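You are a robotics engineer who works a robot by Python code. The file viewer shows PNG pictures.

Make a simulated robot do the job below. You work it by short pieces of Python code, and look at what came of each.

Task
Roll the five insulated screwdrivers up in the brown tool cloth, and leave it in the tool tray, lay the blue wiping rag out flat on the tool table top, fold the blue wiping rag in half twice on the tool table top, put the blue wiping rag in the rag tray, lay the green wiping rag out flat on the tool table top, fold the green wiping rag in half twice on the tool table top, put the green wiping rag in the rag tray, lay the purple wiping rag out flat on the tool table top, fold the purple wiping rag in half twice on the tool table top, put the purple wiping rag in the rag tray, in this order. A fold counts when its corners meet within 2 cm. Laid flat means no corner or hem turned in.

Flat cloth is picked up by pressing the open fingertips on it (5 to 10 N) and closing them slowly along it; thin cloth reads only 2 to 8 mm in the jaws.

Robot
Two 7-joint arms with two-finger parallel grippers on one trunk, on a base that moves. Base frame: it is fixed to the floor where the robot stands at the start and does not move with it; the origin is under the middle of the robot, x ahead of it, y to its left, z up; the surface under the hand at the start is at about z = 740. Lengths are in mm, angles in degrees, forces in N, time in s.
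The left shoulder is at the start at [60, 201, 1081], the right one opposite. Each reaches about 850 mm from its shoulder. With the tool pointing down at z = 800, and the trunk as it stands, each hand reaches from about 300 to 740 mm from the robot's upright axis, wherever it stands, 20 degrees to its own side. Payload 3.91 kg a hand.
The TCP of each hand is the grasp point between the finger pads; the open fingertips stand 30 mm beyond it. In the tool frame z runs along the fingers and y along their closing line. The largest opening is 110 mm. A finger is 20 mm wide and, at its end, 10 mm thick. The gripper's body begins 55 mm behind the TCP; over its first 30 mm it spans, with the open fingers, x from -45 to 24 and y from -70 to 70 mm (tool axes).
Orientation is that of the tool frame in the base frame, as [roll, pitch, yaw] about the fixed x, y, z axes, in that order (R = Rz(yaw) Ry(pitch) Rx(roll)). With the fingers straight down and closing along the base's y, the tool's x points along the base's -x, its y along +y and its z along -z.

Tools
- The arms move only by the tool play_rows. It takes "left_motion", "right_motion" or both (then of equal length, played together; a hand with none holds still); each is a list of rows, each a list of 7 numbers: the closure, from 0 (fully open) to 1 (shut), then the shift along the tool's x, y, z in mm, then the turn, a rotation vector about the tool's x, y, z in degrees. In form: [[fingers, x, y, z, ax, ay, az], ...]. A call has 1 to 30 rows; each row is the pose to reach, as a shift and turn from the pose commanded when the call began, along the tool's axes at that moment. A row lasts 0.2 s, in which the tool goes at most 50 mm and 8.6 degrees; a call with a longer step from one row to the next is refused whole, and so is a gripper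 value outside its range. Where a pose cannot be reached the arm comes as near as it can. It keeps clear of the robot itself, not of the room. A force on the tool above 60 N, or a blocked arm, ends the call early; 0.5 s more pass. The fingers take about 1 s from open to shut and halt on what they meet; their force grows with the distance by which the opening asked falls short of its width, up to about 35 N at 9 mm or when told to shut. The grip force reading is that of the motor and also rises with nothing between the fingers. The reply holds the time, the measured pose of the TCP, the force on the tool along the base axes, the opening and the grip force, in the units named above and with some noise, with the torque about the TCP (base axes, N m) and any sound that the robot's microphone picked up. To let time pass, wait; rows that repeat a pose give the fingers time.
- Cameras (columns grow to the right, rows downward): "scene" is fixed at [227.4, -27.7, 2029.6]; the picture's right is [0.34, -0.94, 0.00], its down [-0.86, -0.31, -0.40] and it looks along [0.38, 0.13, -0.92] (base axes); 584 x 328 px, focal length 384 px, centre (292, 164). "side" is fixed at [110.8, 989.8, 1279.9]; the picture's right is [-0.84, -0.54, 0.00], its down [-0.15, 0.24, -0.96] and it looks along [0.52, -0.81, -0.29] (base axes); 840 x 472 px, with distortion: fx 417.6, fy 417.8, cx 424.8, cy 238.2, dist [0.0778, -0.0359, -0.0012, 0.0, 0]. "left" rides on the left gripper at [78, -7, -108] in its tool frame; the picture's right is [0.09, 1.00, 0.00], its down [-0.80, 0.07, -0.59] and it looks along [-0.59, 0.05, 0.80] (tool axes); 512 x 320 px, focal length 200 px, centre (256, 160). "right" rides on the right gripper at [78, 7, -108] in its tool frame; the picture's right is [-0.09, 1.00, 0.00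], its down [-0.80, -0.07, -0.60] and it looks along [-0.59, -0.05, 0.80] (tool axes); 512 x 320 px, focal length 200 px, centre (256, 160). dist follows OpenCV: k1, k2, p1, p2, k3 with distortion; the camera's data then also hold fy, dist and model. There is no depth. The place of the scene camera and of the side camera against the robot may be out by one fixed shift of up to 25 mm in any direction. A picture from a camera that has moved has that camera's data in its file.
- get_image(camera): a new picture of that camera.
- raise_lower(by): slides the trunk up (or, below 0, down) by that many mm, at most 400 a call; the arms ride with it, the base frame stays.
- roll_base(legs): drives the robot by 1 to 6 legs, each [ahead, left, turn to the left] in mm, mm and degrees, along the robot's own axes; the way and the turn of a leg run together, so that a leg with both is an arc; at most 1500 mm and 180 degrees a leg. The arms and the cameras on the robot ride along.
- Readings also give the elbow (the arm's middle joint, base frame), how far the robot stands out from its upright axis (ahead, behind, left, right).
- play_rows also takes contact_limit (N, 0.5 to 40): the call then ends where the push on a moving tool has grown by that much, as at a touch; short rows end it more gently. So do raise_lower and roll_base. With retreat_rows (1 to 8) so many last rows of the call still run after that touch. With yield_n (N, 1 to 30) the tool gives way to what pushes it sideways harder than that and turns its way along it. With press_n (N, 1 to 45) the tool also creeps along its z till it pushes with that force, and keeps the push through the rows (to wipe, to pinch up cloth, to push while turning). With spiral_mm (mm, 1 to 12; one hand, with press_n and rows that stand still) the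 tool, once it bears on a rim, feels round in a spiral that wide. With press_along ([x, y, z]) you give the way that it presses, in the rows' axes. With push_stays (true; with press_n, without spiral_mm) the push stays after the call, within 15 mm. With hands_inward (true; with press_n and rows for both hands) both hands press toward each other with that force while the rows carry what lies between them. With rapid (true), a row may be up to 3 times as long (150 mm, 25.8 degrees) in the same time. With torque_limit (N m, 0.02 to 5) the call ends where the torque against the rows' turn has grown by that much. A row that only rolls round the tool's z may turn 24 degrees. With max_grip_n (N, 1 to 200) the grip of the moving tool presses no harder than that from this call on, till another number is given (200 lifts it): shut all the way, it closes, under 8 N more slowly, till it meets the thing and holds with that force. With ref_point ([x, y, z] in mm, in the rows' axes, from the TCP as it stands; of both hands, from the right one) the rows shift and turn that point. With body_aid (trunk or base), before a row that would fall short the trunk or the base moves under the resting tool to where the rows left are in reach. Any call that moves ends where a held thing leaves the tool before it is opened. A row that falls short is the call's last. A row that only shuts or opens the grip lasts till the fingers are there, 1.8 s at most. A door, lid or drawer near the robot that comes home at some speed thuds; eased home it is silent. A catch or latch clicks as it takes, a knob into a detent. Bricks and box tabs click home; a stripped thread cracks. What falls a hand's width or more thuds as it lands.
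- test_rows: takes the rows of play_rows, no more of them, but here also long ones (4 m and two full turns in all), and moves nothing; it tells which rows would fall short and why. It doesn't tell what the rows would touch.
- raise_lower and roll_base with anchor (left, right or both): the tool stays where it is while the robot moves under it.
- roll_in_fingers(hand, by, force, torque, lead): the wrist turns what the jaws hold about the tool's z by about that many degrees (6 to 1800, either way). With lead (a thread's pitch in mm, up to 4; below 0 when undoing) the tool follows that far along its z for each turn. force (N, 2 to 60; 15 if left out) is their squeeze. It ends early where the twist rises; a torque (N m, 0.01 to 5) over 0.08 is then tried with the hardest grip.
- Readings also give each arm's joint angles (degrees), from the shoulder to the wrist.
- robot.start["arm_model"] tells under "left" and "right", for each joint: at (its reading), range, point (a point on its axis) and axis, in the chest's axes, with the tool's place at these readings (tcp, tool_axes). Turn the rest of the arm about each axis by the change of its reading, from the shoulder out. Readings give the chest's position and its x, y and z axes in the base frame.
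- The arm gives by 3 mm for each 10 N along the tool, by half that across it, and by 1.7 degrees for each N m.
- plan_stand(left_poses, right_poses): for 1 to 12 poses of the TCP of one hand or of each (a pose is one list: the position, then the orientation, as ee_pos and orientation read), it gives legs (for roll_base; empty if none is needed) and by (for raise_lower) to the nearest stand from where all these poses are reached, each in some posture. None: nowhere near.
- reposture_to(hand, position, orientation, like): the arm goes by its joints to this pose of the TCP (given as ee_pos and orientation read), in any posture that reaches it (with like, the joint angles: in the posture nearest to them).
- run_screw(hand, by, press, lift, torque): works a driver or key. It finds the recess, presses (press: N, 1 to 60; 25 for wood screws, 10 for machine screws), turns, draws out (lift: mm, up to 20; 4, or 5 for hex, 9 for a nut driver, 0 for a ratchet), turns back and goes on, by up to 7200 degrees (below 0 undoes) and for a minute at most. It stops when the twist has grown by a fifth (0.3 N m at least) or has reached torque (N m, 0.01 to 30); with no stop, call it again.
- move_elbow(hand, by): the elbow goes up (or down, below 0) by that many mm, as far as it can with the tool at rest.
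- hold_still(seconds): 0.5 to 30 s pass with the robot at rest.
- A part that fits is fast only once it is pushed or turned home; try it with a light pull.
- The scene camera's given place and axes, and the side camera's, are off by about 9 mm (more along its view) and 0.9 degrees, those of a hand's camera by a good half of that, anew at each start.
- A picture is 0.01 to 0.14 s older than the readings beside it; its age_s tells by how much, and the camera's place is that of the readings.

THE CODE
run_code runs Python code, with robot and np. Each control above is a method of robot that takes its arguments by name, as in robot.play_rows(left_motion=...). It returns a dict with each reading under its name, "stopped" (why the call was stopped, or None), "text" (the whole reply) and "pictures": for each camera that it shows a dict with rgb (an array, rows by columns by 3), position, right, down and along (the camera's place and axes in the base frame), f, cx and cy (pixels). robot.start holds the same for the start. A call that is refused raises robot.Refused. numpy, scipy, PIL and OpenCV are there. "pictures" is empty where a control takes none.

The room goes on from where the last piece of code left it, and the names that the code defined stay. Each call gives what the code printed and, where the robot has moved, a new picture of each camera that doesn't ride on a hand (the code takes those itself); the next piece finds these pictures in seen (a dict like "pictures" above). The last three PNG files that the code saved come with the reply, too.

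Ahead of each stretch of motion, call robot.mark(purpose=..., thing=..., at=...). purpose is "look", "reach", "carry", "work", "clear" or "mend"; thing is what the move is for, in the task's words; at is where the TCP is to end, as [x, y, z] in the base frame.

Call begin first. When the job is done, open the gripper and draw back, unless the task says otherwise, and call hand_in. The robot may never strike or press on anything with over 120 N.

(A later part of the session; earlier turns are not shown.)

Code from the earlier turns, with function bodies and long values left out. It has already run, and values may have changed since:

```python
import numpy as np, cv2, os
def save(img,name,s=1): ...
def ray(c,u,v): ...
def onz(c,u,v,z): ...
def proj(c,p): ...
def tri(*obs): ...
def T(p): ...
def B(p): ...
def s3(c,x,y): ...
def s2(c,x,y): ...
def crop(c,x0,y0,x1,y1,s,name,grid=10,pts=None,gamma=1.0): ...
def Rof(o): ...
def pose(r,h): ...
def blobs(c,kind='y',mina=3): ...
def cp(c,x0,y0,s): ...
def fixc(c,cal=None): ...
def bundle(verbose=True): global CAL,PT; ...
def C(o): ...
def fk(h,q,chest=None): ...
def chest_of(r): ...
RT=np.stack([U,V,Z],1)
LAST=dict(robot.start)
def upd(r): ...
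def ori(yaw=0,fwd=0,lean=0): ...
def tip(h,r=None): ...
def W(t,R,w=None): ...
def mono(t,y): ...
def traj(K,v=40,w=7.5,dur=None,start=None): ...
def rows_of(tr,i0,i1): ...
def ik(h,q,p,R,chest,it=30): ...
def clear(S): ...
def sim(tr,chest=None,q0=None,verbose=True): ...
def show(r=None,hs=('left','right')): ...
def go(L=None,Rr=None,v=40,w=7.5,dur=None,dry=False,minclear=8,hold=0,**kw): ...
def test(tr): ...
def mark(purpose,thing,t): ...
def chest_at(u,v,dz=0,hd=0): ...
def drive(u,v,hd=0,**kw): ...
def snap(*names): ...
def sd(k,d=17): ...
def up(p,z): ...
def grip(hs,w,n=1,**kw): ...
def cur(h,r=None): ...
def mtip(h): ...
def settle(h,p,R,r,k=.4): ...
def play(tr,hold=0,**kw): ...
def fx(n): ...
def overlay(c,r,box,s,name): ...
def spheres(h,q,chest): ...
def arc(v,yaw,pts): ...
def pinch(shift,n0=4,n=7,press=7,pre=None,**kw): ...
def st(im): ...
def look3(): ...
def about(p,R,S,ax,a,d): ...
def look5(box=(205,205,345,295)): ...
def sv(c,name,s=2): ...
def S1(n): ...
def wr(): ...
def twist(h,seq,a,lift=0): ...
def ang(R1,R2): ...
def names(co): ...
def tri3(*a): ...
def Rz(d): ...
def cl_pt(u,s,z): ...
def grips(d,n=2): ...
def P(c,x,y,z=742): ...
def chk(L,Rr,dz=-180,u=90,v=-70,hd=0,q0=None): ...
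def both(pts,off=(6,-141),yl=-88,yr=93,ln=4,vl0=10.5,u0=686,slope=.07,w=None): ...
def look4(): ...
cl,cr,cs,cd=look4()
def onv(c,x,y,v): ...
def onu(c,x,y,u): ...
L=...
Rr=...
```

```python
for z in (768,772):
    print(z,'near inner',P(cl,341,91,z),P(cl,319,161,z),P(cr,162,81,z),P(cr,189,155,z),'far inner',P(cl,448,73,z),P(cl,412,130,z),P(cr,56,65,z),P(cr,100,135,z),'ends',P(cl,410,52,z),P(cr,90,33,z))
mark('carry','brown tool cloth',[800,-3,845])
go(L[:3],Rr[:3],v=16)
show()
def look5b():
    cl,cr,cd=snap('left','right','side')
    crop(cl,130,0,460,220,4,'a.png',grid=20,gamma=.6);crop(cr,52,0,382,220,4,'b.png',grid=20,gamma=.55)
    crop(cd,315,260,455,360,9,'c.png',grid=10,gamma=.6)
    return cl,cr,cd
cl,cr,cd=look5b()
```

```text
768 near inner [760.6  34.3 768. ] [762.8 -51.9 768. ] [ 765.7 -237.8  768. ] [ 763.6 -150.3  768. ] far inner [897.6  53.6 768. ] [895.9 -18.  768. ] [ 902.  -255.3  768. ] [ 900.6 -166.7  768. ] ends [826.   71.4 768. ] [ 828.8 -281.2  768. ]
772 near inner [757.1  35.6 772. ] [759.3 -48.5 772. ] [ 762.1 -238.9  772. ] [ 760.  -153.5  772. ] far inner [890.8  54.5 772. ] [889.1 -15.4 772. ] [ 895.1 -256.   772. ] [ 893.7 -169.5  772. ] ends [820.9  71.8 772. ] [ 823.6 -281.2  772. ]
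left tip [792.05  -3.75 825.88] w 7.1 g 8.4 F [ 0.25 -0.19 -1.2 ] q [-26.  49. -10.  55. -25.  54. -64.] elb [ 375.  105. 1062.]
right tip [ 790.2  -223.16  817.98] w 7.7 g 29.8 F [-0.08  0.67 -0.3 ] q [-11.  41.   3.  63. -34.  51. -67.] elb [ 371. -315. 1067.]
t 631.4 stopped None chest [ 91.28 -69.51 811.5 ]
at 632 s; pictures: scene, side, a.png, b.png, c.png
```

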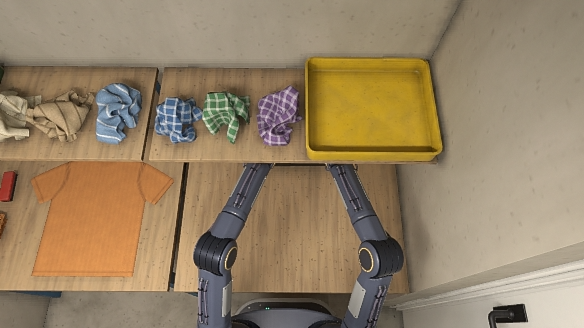

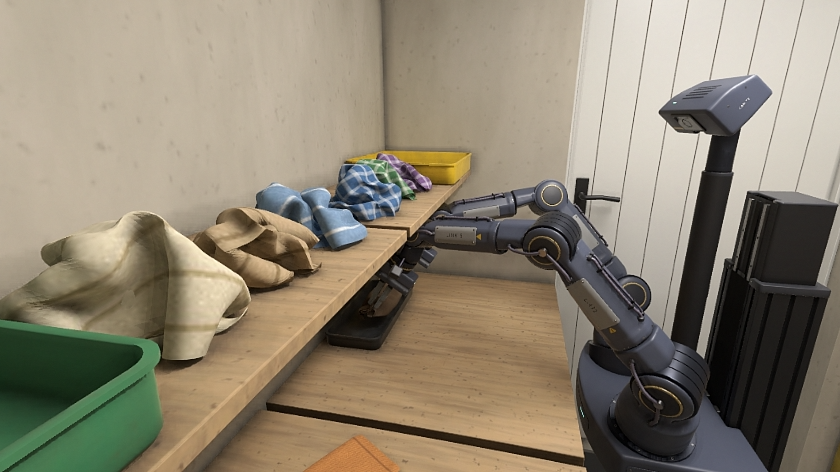

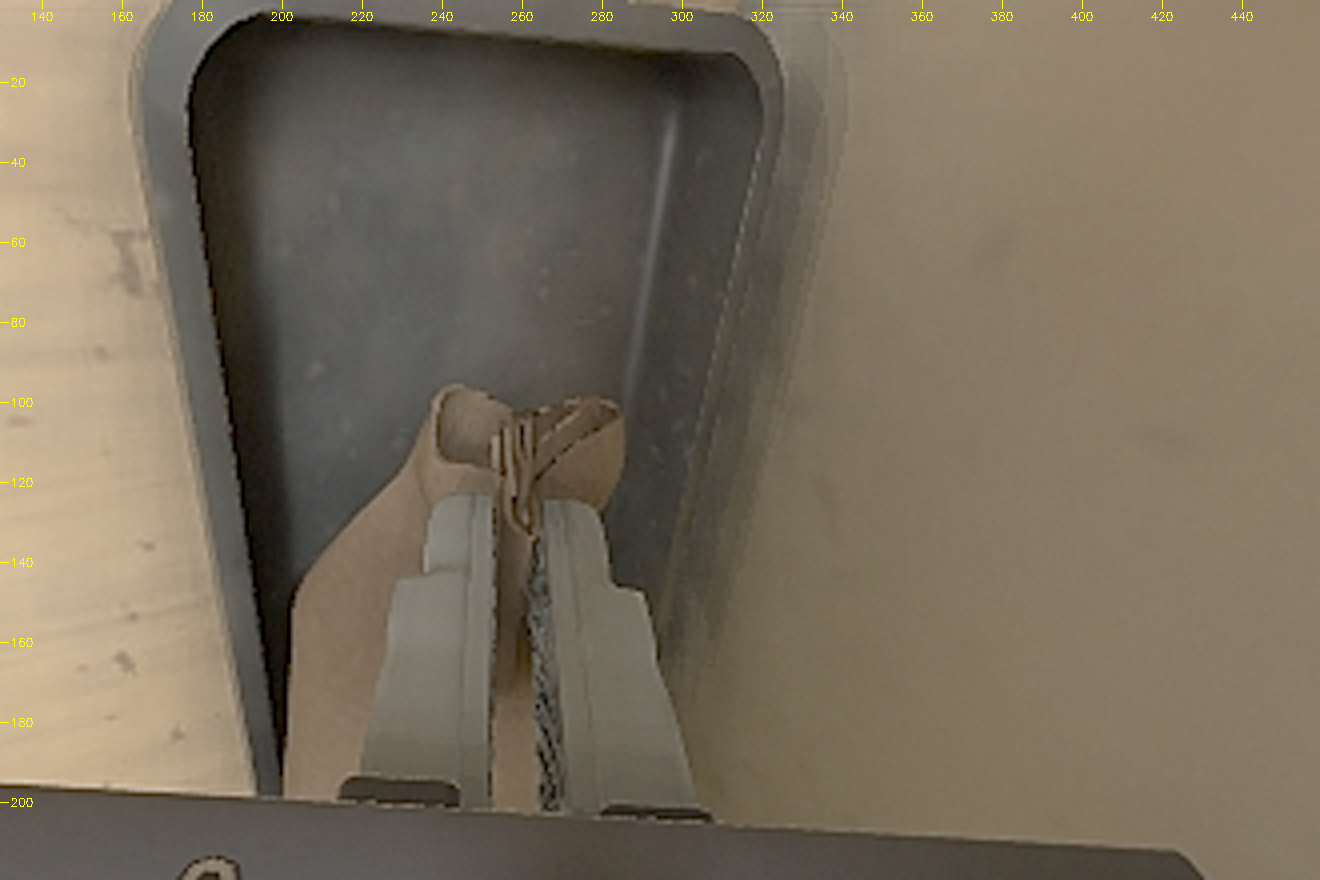

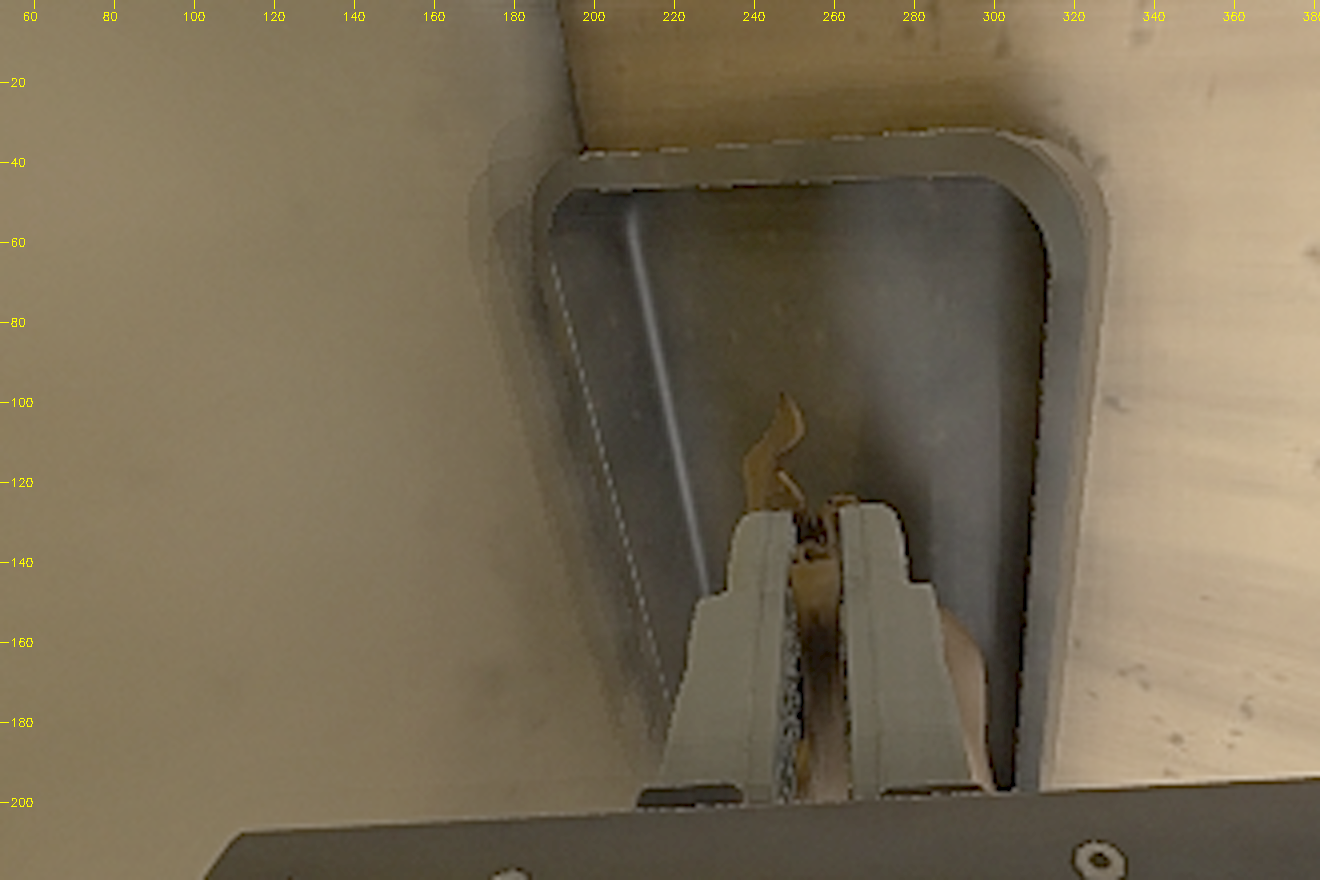

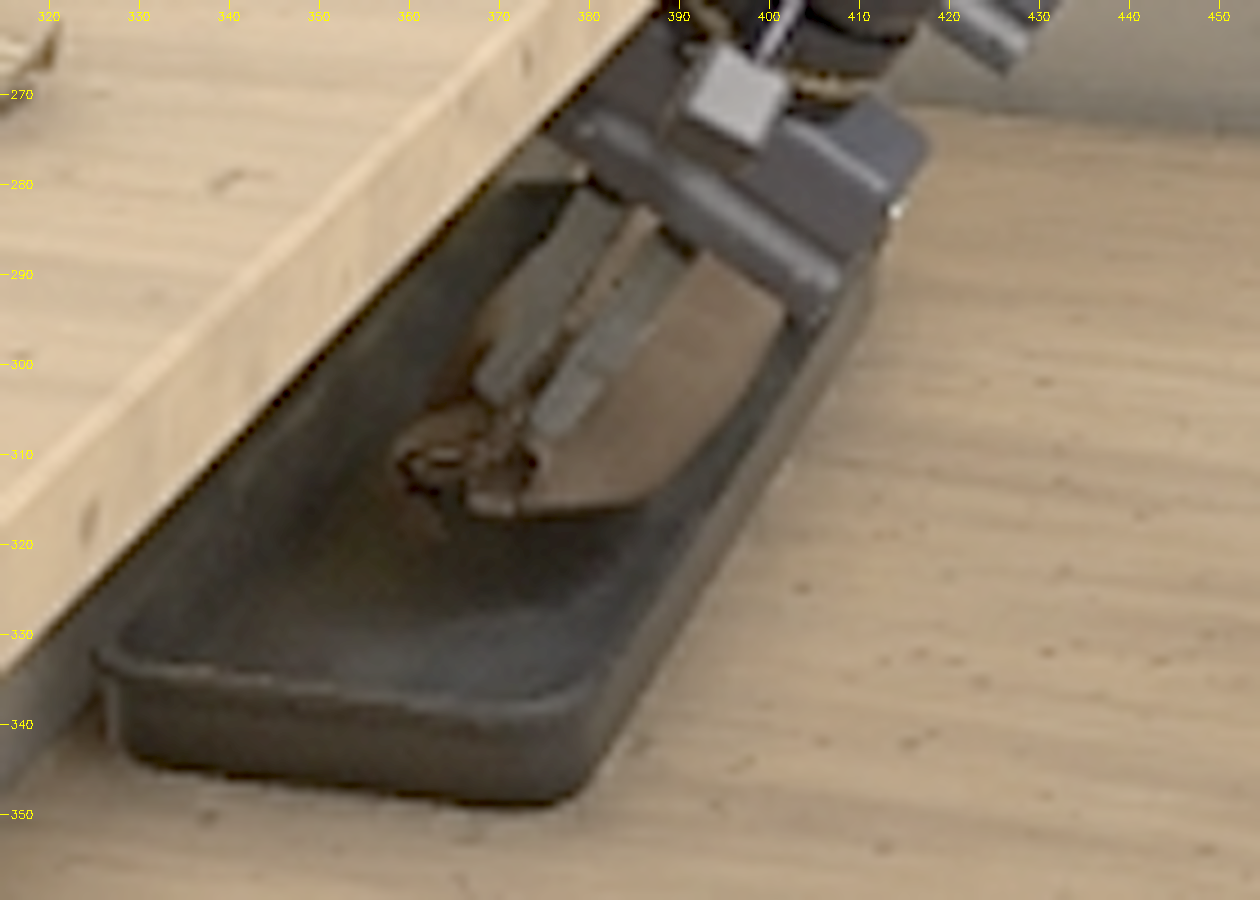

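```python
mark('carry','brown tool cloth',[818,0,788])
L=[W([803,-1,805],ori(-90,30,0)),W([818,1,790],ori(-90,28,0)),W([831,2,778],ori(-90,25,0)),W([831,3,762],ori(-90,24,0))]
Rr=[W([803,-221,795],ori(90,30,0)),W([818,-219,779],ori(90,28,0)),W([831,-218,766],ori(90,25,0)),W([831,-218,753],ori(90,24,0))]
go(L,Rr,v=9,dry=True);go(L,Rr,v=9)
show()
cl,cr,cd=look5b()
```

```text
sim left rows 11 clear (22, 'fore-shelf', 0) ikerr 0.3 q [-19.  64.  -7.  33. -20.  66. -72.] elbow [436.  91. 984.]
 sim right rows 11 clear (26, 'fore-shelf', 0) ikerr 0.2 q [ -8.  57.   5.  42. -30.  62. -74.] elbow [ 434. -294.  995.]
 arms (123, 'wrist/wrist', 0)
left tip [831.24   2.57 761.57] w 7.1 g 7.7 F [0.4  1.13 1.  ] q [-19.  64.  -7.  33. -21.  66. -72.] elb [436.  90. 985.]
right tip [ 831.23 -218.09  753.41] w 7.7 g 29.5 F [-0.39 -0.5   0.  ] q [ -8.  57.   4.  42. -30.  61. -74.] elb [ 437. -295.  996.]
t 634.5 stopped None chest [ 91.28 -69.51 811.5 ]
at 635 s; pictures: scene, side, a.png, b.png, c.png
```

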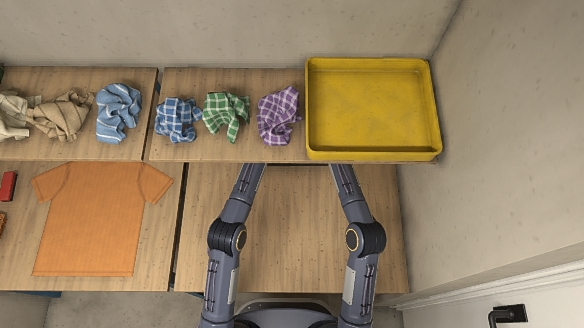

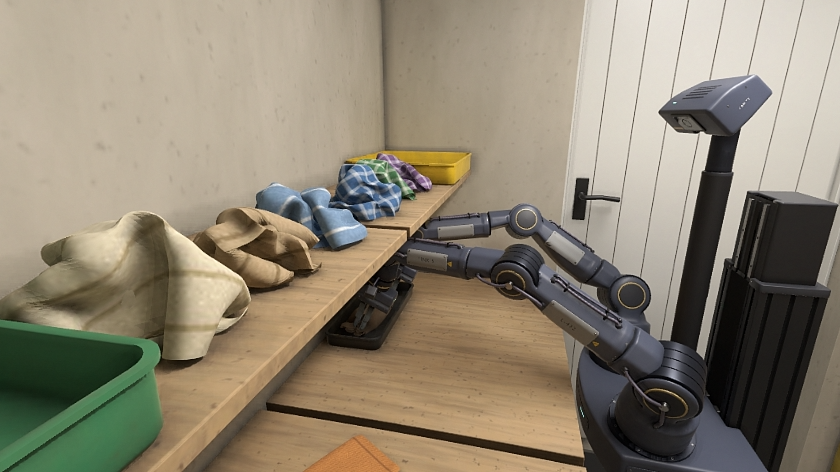

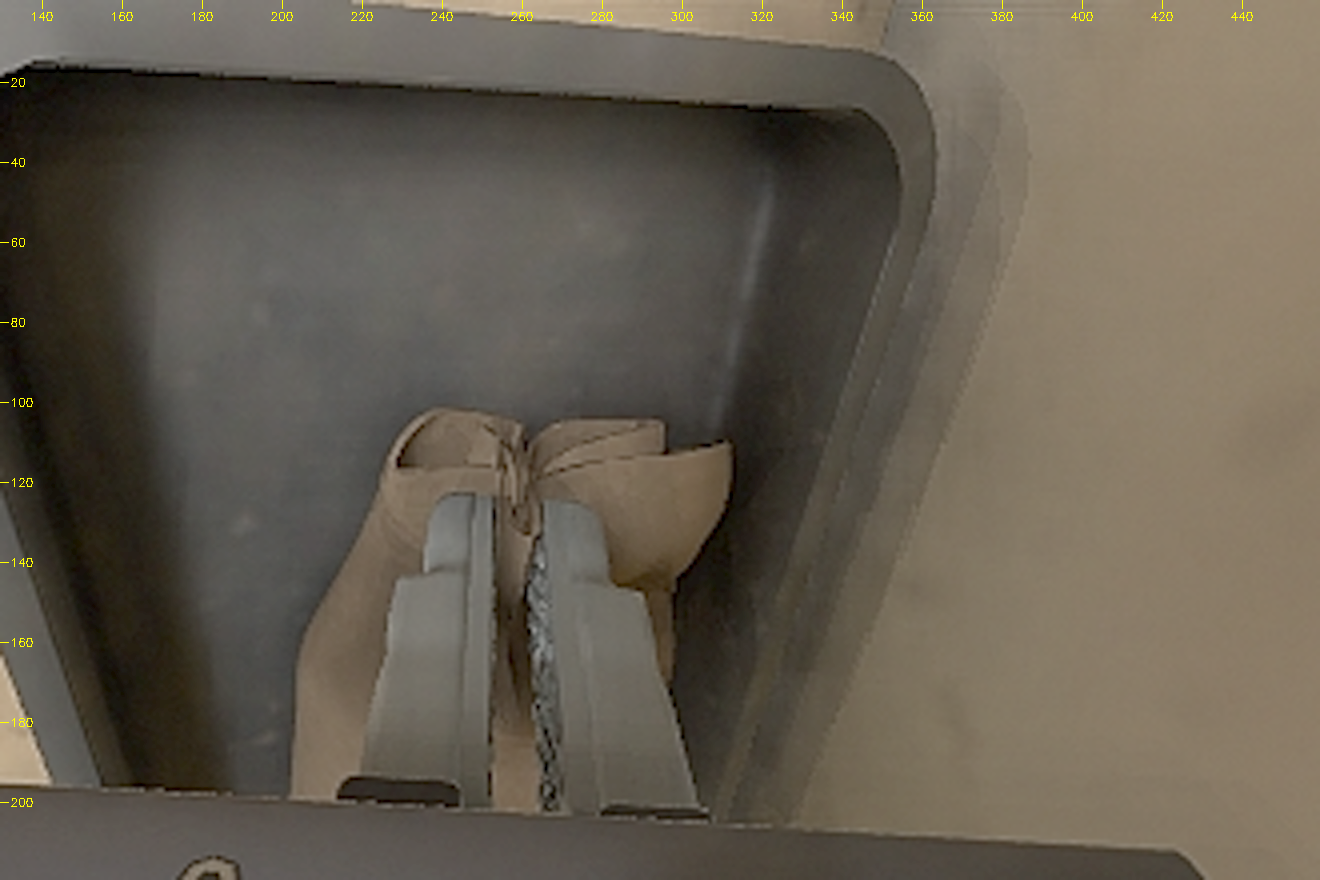

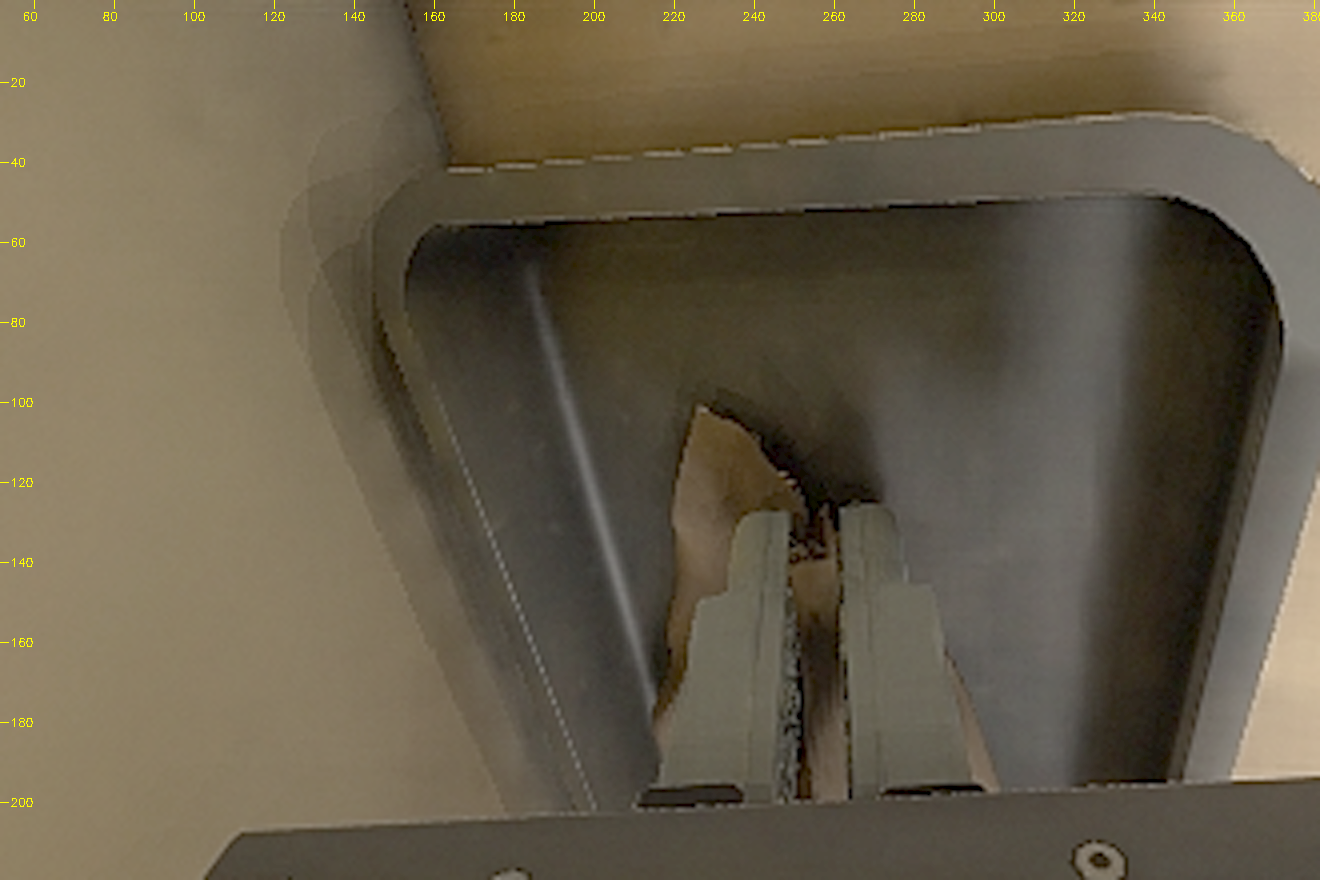

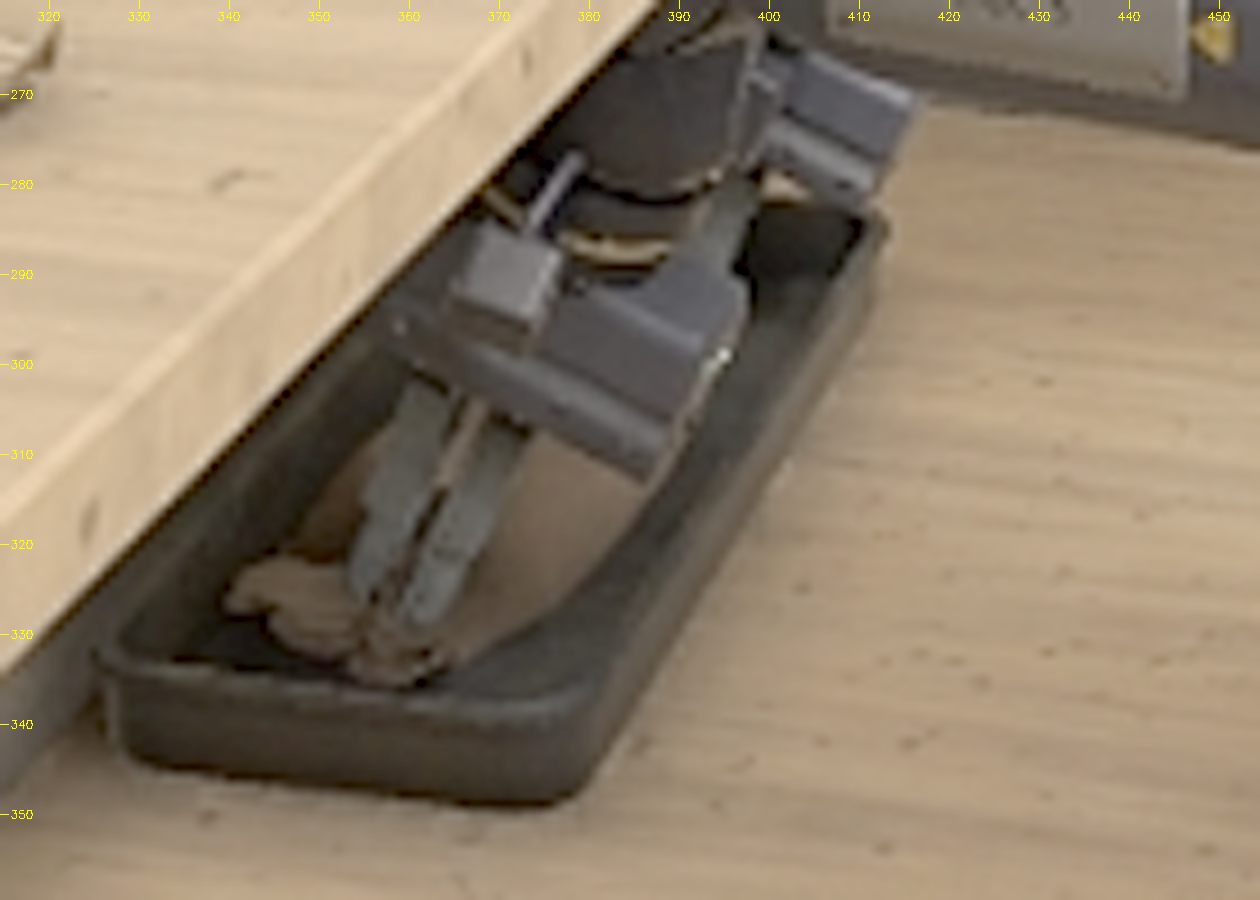

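```python
mark('clear','brown tool cloth',[775,25,840])
L=[W([831,4,763],ori(-90,24,0),30),W([824,12,780],ori(-90,26,-2),36),W([790,25,812],ori(-90,30,-8),36)]
Rr=[W([831,-219,756],ori(90,24,0),30),W([823,-228,777],ori(90,26,2),36),W([790,-240,812],ori(90,30,8),36)]
go(L,Rr,v=18,dur=[3,0,0],dry=True);go(L,Rr,v=18,dur=[3,0,0])
show()
cl,cr,cd=look5b()
```

```text
sim left rows 8 clear (30, 'fore-shelf', 8) ikerr 0.2 q [-17.  45.  -3.  59. -18.  51. -74.] elbow [ 379.  150. 1058.]
 sim right rows 8 clear (31, 'fore-shelf', 8) ikerr 0.3 q [ -2.  41.  10.  61. -26.  52. -78.] elbow [ 374. -350. 1053.]
 arms (125, 'wrist/wrist', 1)
left tip [790.58  27.56 812.49] w 35.9 g 0.0 F [-0.16 -0.15  0.2 ] q [-18.  45.  -5.  59. -16.  50. -76.] elb [ 376.  147. 1059.]
right tip [ 790.48 -240.83  812.44] w 36.2 g 0.1 F [ 0.53 -0.3   0.  ] q [ -2.  41.  10.  62. -26.  51. -78.] elb [ 374. -351. 1053.]
t 637.0 stopped None chest [ 89.87 -70.81 811.8 ]
at 637 s; pictures: scene, side, a.png, b.png, c.png
```

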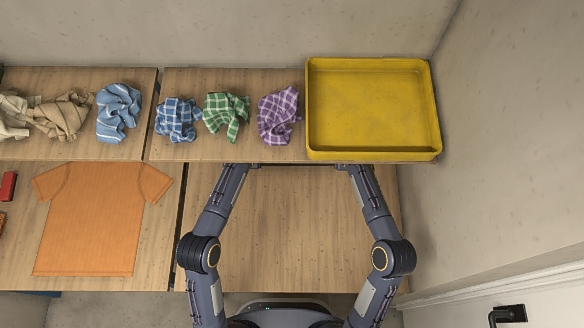

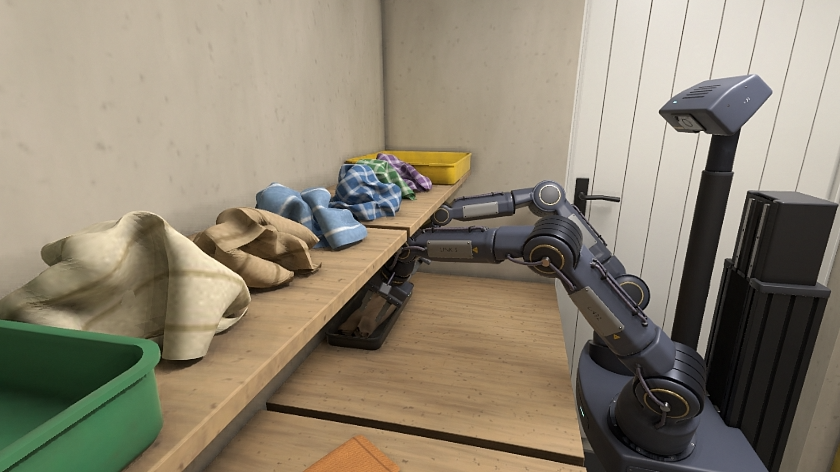

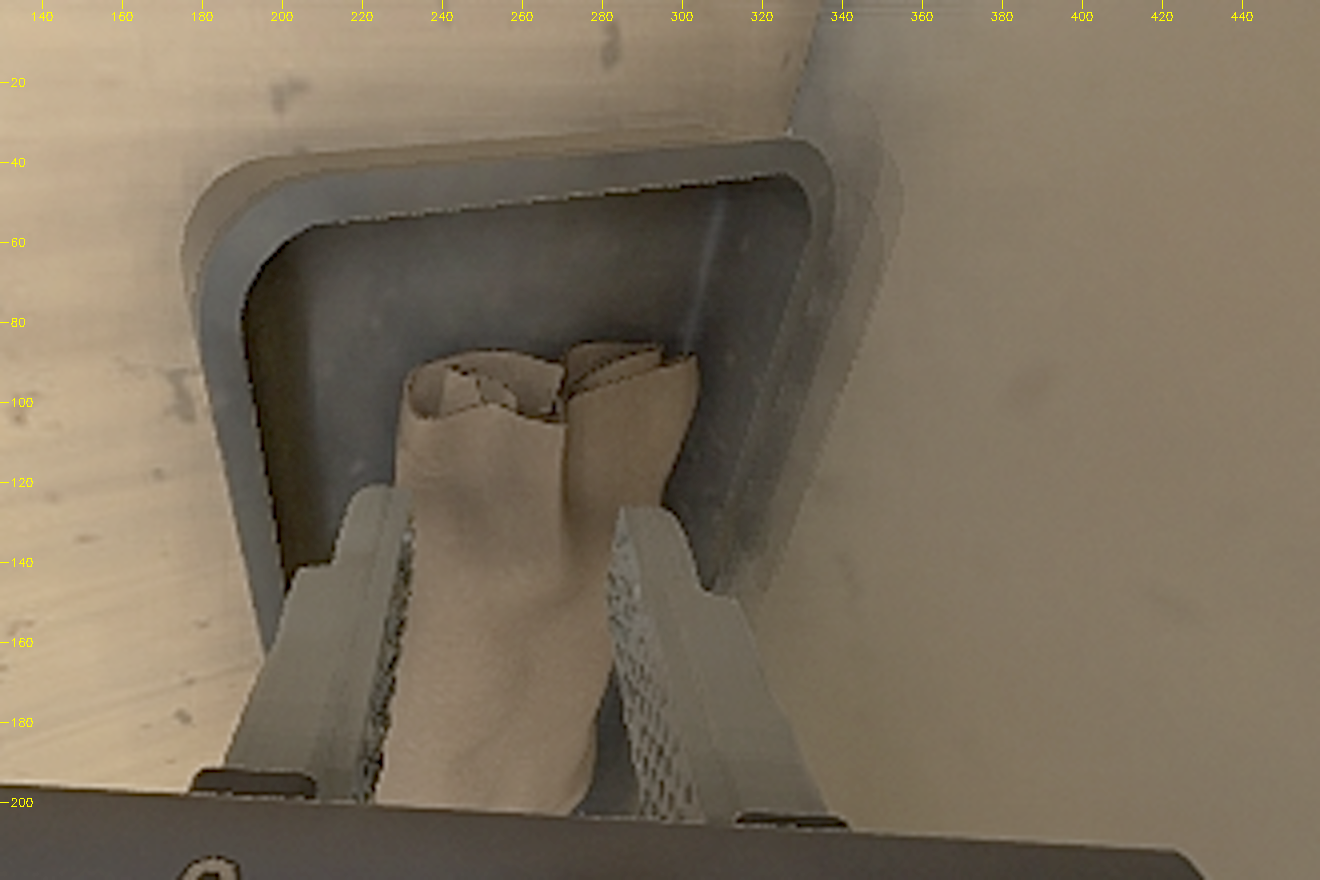

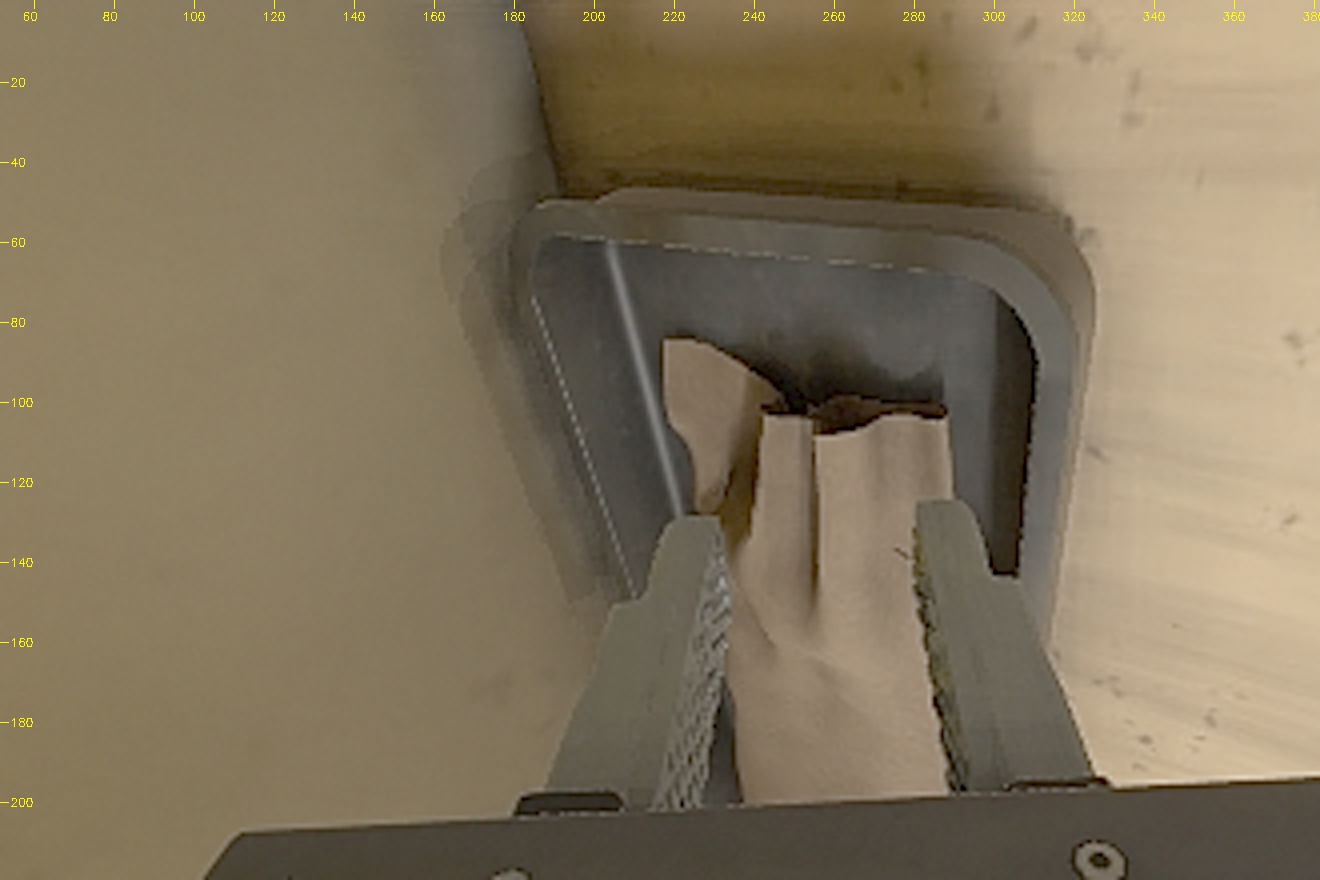

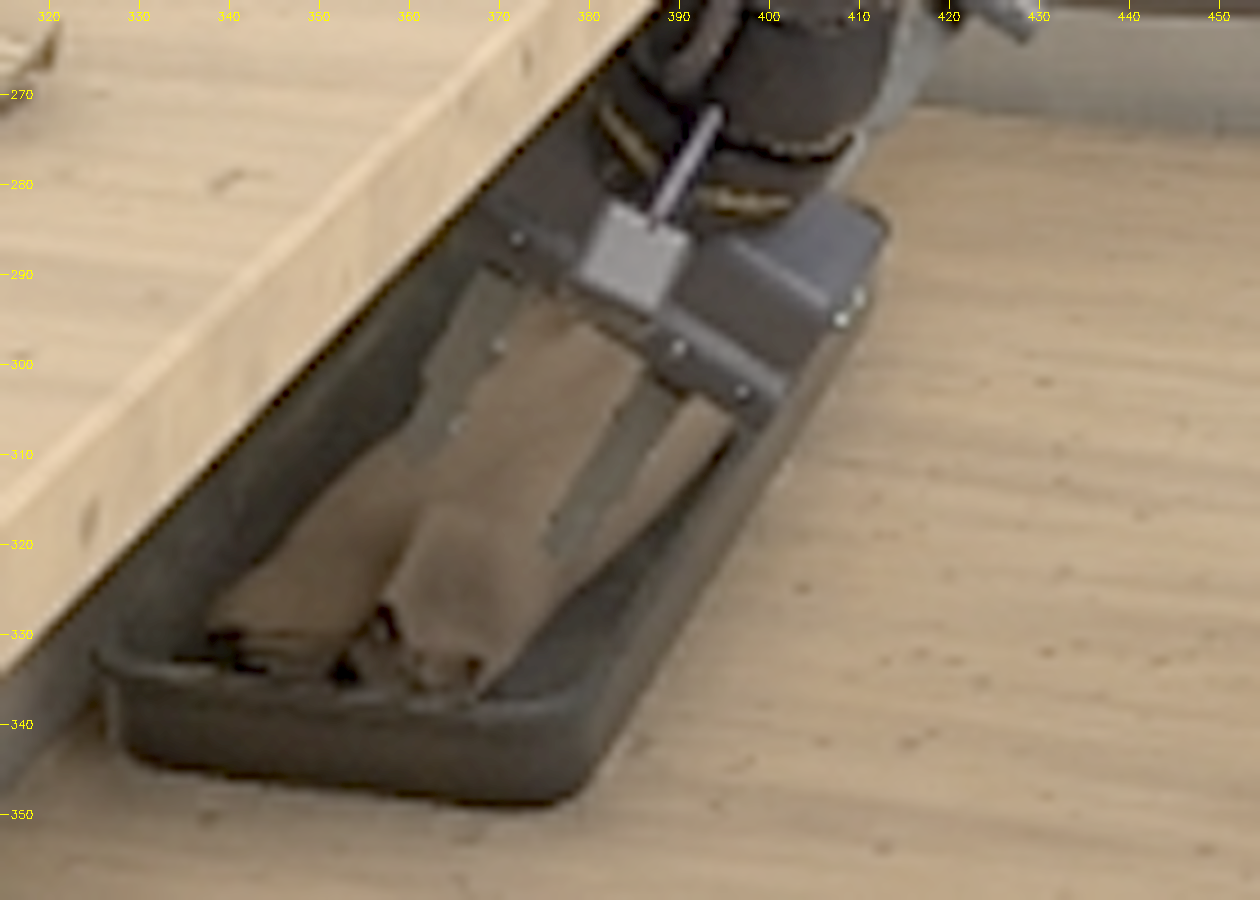

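```python
def avg(name,n=8):
    cs=[S1(name) for i in range(n)];c=dict(cs[0]);c['rgb']=np.mean([x['rgb'].astype(float) for x in cs],0).round().astype(np.uint8);return c
cs=avg('scene');cd=avg('side')
crop(cs,145,75,315,160,8,'a.png',grid=10,gamma=.9)
crop(cd,320,140,450,235,10,'b.png',grid=10,gamma=.9)
crop(cs,148,88,208,152,18,'c.png',grid=10,gamma=.9)
```

```text
at 637 s; pictures: a.png, b.png, c.png
```

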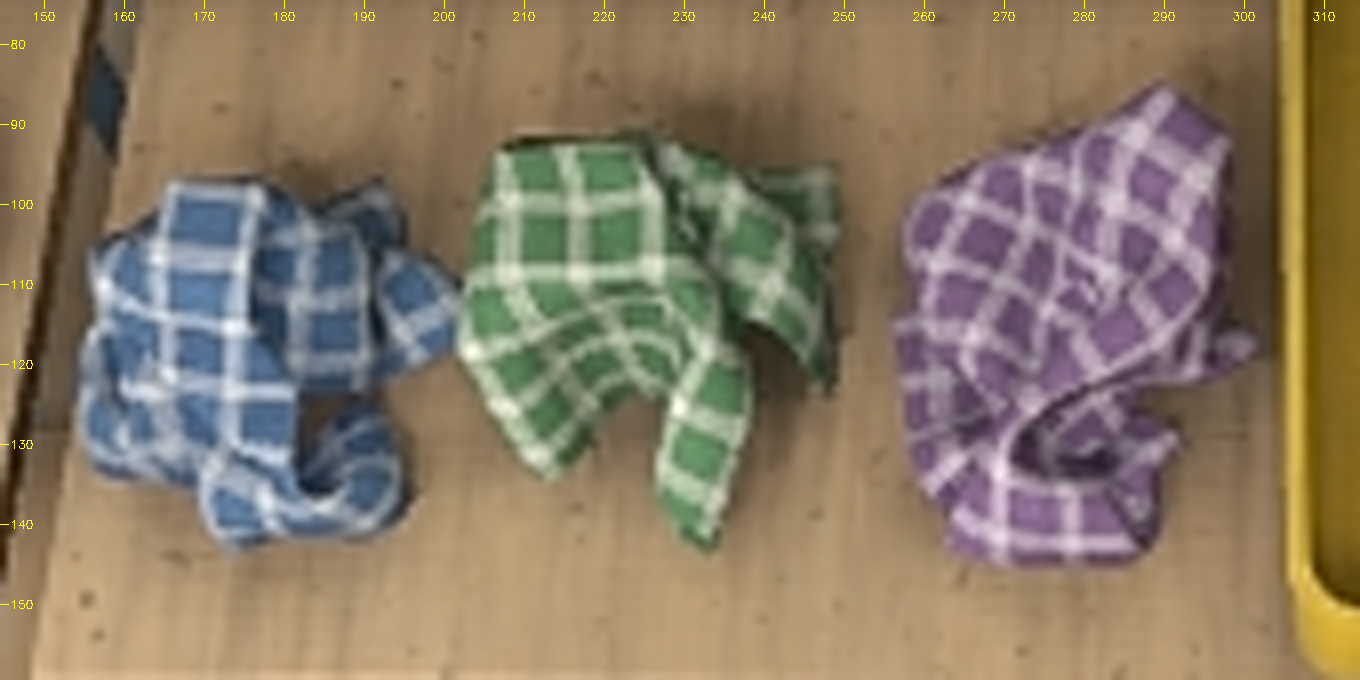

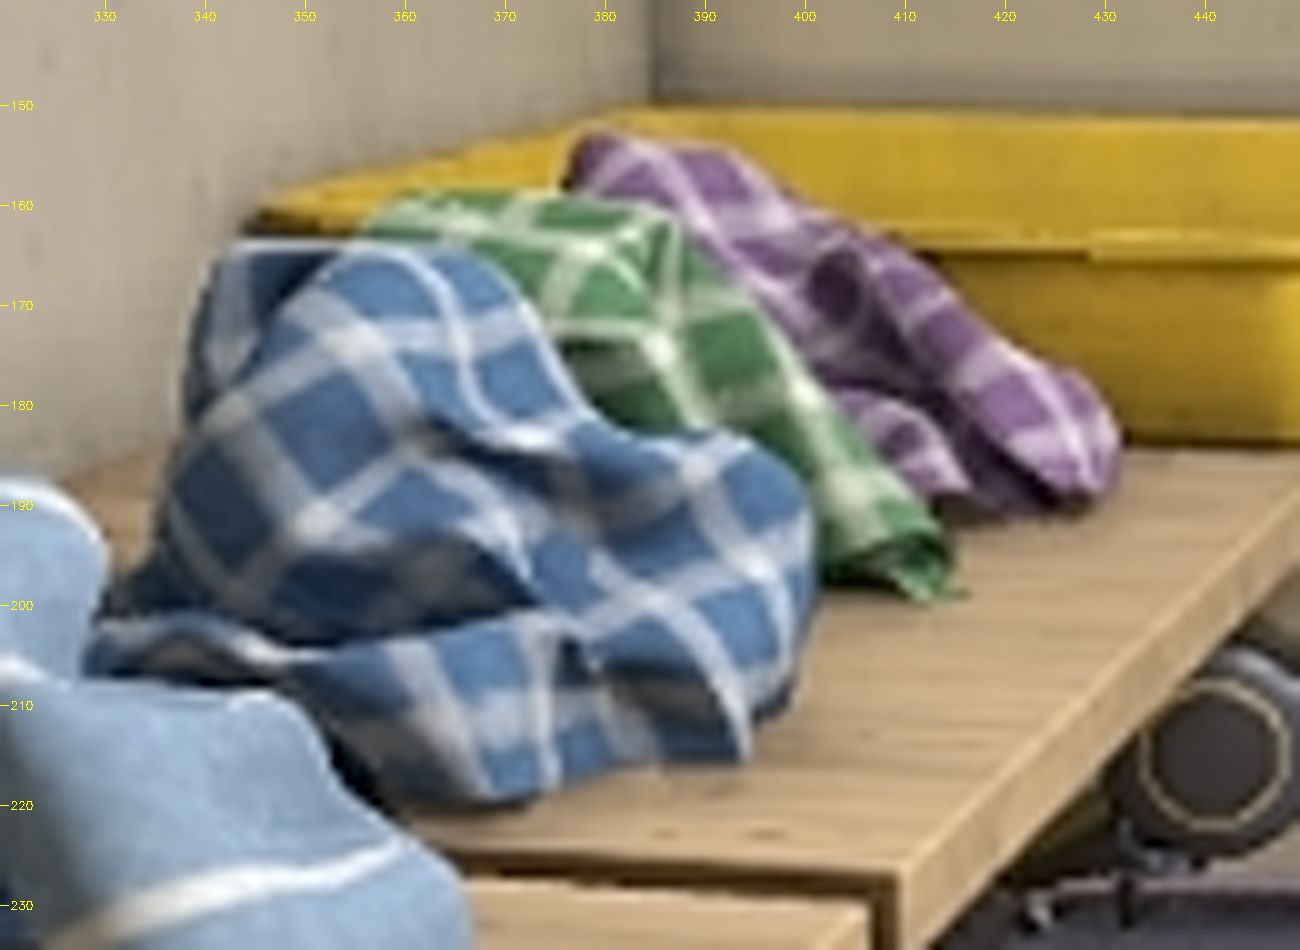

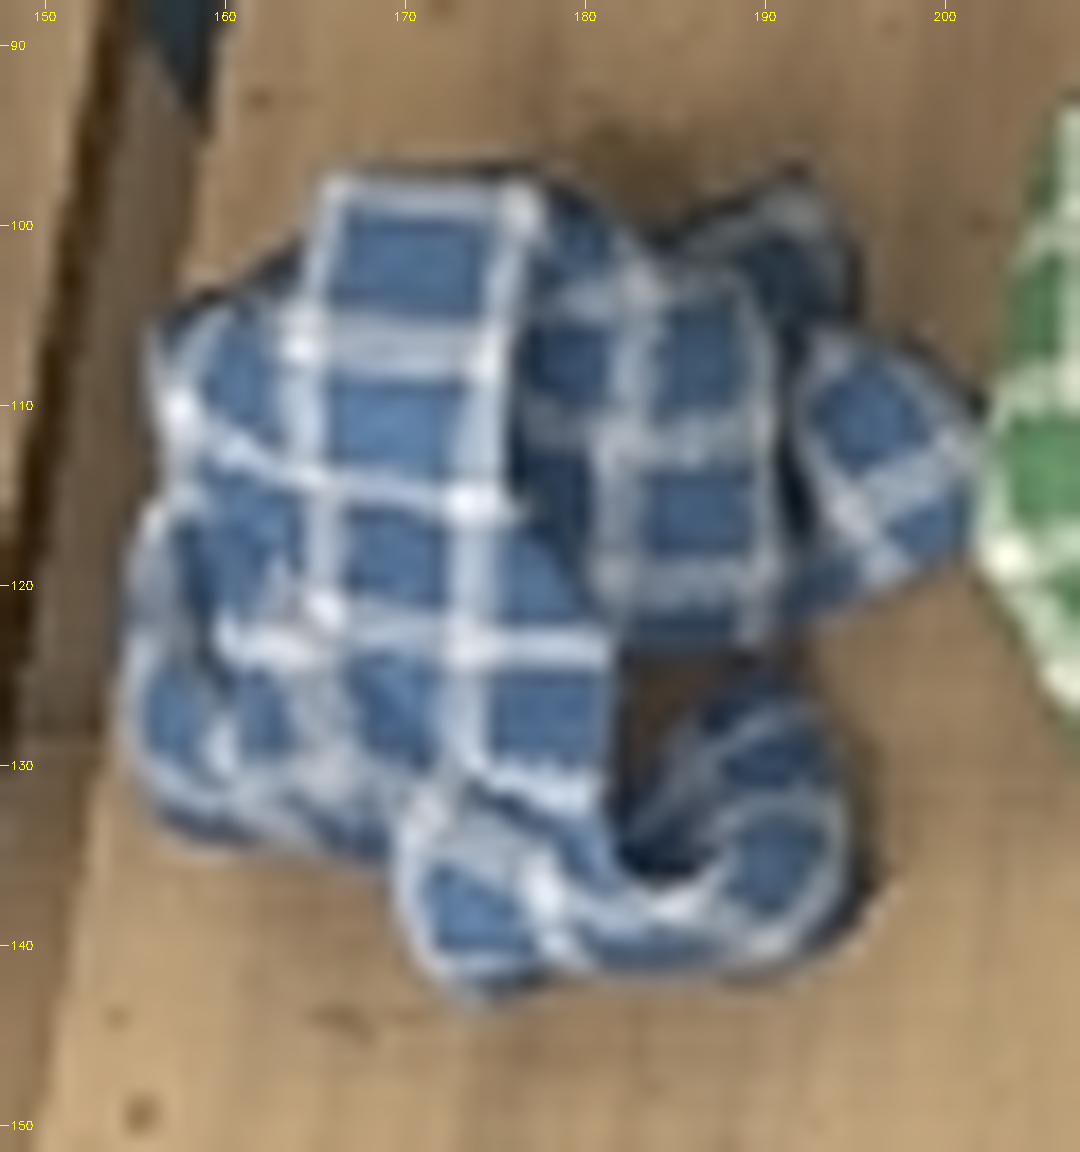

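```python
mark('clear','tool tray',[480,90,900])
L=[W([720,45,815],ori(-85,26,-6),40),W([590,85,835],ori(-70,20,-3),50),W([470,130,900],ori(-50,22,0),55)]
Rr=[W([720,-245,815],ori(90,26,6),36),W([590,-250,835],ori(88,18,8),34),W([450,-245,880],ori(86,8,20),32)]
go(L,Rr,v=45,dry=True)
chk([W([470,130,1070],ori(-50,22,0)),W([520,170,1200],ori(-30,25,0)),W([640,200,1245],ori(-10,25,0)),W([730,215,1165],ori(0,25,0)),W([730,215,1165],ori(-90,25,0)),W([700,215,1300],ori(0,35,0)),W([440,0,1200],ori(-90,0,-15))],None,-100)
```

```text
sim left rows 9 clear (24, 'wrist-shelf', 3) ikerr 0.0 q [-39.  -9. -12. 107. -30.  71. -21.] elbow [ 106.  275. 1114.]
 sim right rows 9 clear (23, 'wrist-shelf', 3) ikerr 0.0 q [  1.  -6.  10. 105.  -0.  74. -80.] elbow [ 115. -387. 1127.]
 arms (214, 'body/body', 0)
 l [ 470.  130. 1070.] e0 (126, 'body-shelf') [-41  -9 -14 108 -31  72 -20]
 l [ 520.  170. 1200.] e0 (194, 'body-shelf') [-39  -1 -16  76 -27  88 -15]
 l [ 640.  200. 1245.] e0 (199, 'body-shelf') [-24  25 -23  35 -11  98 -13]
 l [ 730.  215. 1165.] e0 (122, 'cam-shelf') [-14  37 -23  29  -4  89  -7]
 l [ 730.  215. 1165.] e0 (97, 'body-shelf') [-11  37 -12  29 -12  90 -95]
 l [ 700.  215. 1300.] e107 (165, 'body-shelf') [-10  46 -18   2  -5 113  -8]
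 l [ 440.    0. 1200.] e0 (196, 'body-shelf') [-37  10   0  69  -4 104 -54]
at 637 s; pictures: none, as the robot has not moved
```

```python
q0={'left':[-39,-9,-12,107,-30,71,-21],'right':[1,-6,10,105,0,74,-80]}
for dz in(-70,-20):
    print(dz)
    chk([W([730,215,1165],ori(0,25,0)),W([690,200,1300],ori(0,45,0)),W([440,0,1200],ori(-90,0,-15)),W([440,-70,1000],ori(-90,0,-78)),W([335,80,1100],ori(-90,0,-12)),W([640,80,747],ori(-90,15,-12)),W([620,60,744],ori(-90,0,0)),W([360,60,744],ori(-90,0,0)),W([720,-160,1260],ori(-90,35,-15)),W([780,-160,1128],ori(-90,25,-15))],
        [W([730,-65,1165],ori(0,25,0)),W([690,-65,1300],ori(0,45,0)),W([440,-140,1200],ori(90,0,15)),W([440,-70,1000],ori(90,0,80)),W([335,-220,1100],ori(90,0,12)),W([640,-220,747],ori(90,15,12)),W([620,-200,744],ori(90,0,0)),W([360,-200,744],ori(90,0,0)),W([720,-290,1260],ori(90,35,5)),W([780,-290,1128],ori(90,25,5))],dz,q0=q0)
```

```text
-70
 l [ 730.  215. 1165.] e0 (122, 'cam-shelf') [-16  34 -25  40  -3  81  -7] r [ 730.  -65. 1165.] e0 (66, 'body-ytray') [-32  55   6  21 -35  93  26]
 l [ 690.  200. 1300.] e0 (218, 'cam-shelf') [-30  19 -27  48 -11  71  -2] r [ 690.  -65. 1300.] e0 (173, 'cam-ytray') [-42  40   2  32 -44  83  31]
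 l [ 440.    0. 1200.] e0 (196, 'body-shelf') [-43   8  -9  76  -3  99 -56] r [ 440. -140. 1200.] e0 (84, 'upper-wallR') [-18   9  21  76  -7  99 -52]
 l [ 440.  -70. 1000.] e0 (105, 'body-shelf') [ -16   24  -22  126   74   72 -148] r [ 440.  -70. 1000.] e0 (15, 'upper-wallR') [   8   24    6  126   70   64 -146]
 l [ 335.   80. 1100.] e0 (212, 'body-shelf') [-31 -16   0 111  -7  89 -59] r [ 335. -220. 1100.] e0 (123, 'cam-wallR') [ -1 -18  22 111  -1  89 -68]
 l [640.  80. 747.] e0 (52, 'fore-shelf') [ -4  50  -9  96  -2  19 -92] r [ 640. -220.  747.] e0 (38, 'upper-wallR') [  6  50   6  96 -32  22 -68]
 l [620.  60. 744.] e0 (25, 'fore-shelf') [-20  58 -21  86  -3  41 -79] r [ 620. -200.  744.] e0 (24, 'fore-shelf') [ -6  56   1  86 -30  45 -61]
 l [360.  60. 744.] e0 (84, 'body-table') [-40  45 -27 140  -4   6 -68] r [ 360. -200.  744.] e0 (84, 'body-table') [-34  43 -21 140 -43   8 -29]
 l [ 720. -160. 1260.] e78 (62, 'body-ytray') [-37  64 -28   2   7  98 -67] r [ 720. -290. 1260.] e0 (69, 'cam-wallR') [-15  30  -2  34 -18  83 -87]
 l [ 780. -160. 1128.] e110 (-32, 'body-ytray') [-29  76 -24   2  10  97 -68] r [ 780. -290. 1128.] e0 (4, 'body-ytray') [ -9  44  -2  31 -15  81 -89]
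-20
 l [ 730.  215. 1165.] e0 (122, 'cam-shelf') [-17  32 -26  53  -3  71  -7] r [ 730.  -65. 1165.] e0 (66, 'body-ytray') [-30  49   5  39 -34  81  31]
 l [ 690.  200. 1300.] e0 (218, 'cam-shelf') [-31  15 -29  63 -14  60   0] r [ 690.  -65. 1300.] e0 (159, 'upper-wallR') [-41  34   1  50 -44  73  38]
 l [ 440.    0. 1200.] e0 (196, 'body-shelf') [-43   6 -11  87  -3  90 -58] r [ 440. -140. 1200.] e0 (89, 'upper-wallR') [-17   7  18  87  -6  90 -54]
 l [ 440.  -70. 1000.] e0 (105, 'body-shelf') [ -10   33  -18  127   76   72 -158] r [ 440.  -70. 1000.] e0 (1, 'upper-wallR') [  13   33    7  127   70   61 -156]
 l [ 335.   80. 1100.] e0 (212, 'body-shelf') [-30 -16  -2 120  -8  80 -61] r [ 335. -220. 1100.] e0 (123, 'cam-wallR') [ -1 -18  20 120  -2  80 -70]
 l [640.  80. 747.] e0 (42, 'fore-shelf') [ -1  57  -7  95  -4  14 -93] r [ 640. -220.  747.] e0 (44, 'fore-shelf') [  6  57   3  95 -34  16 -67]
 l [620.  60. 744.] e0 (15, 'fore-shelf') [-18  64 -21  84  -2  36 -80] r [ 620. -200.  744.] e0 (15, 'fore-shelf') [ -5  62  -1  84 -31  40 -60]
 l [360.  60. 744.] e0 (84, 'body-table') [-33  56 -23 137   0  -5 -72] r [ 360. -200.  744.] e0 (84, 'body-table') [-37  58 -27 137 -37  -6 -33]
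 l [ 720. -160. 1260.] e0 (117, 'body-ytray') [-47  51 -32  30   6  75 -69] r [ 720. -290. 1260.] e0 (69, 'cam-wallR') [-15  25  -5  51 -16  72 -86]
 l [ 780. -160. 1128.] e0 (2, 'body-ytray') [-34  67 -27  17  11  78 -71] r [ 780. -290. 1128.] e0 (4, 'body-ytray') [ -9  42  -6  45 -12  70 -89]
at 637 s; pictures: none, as the robot has not moved
```

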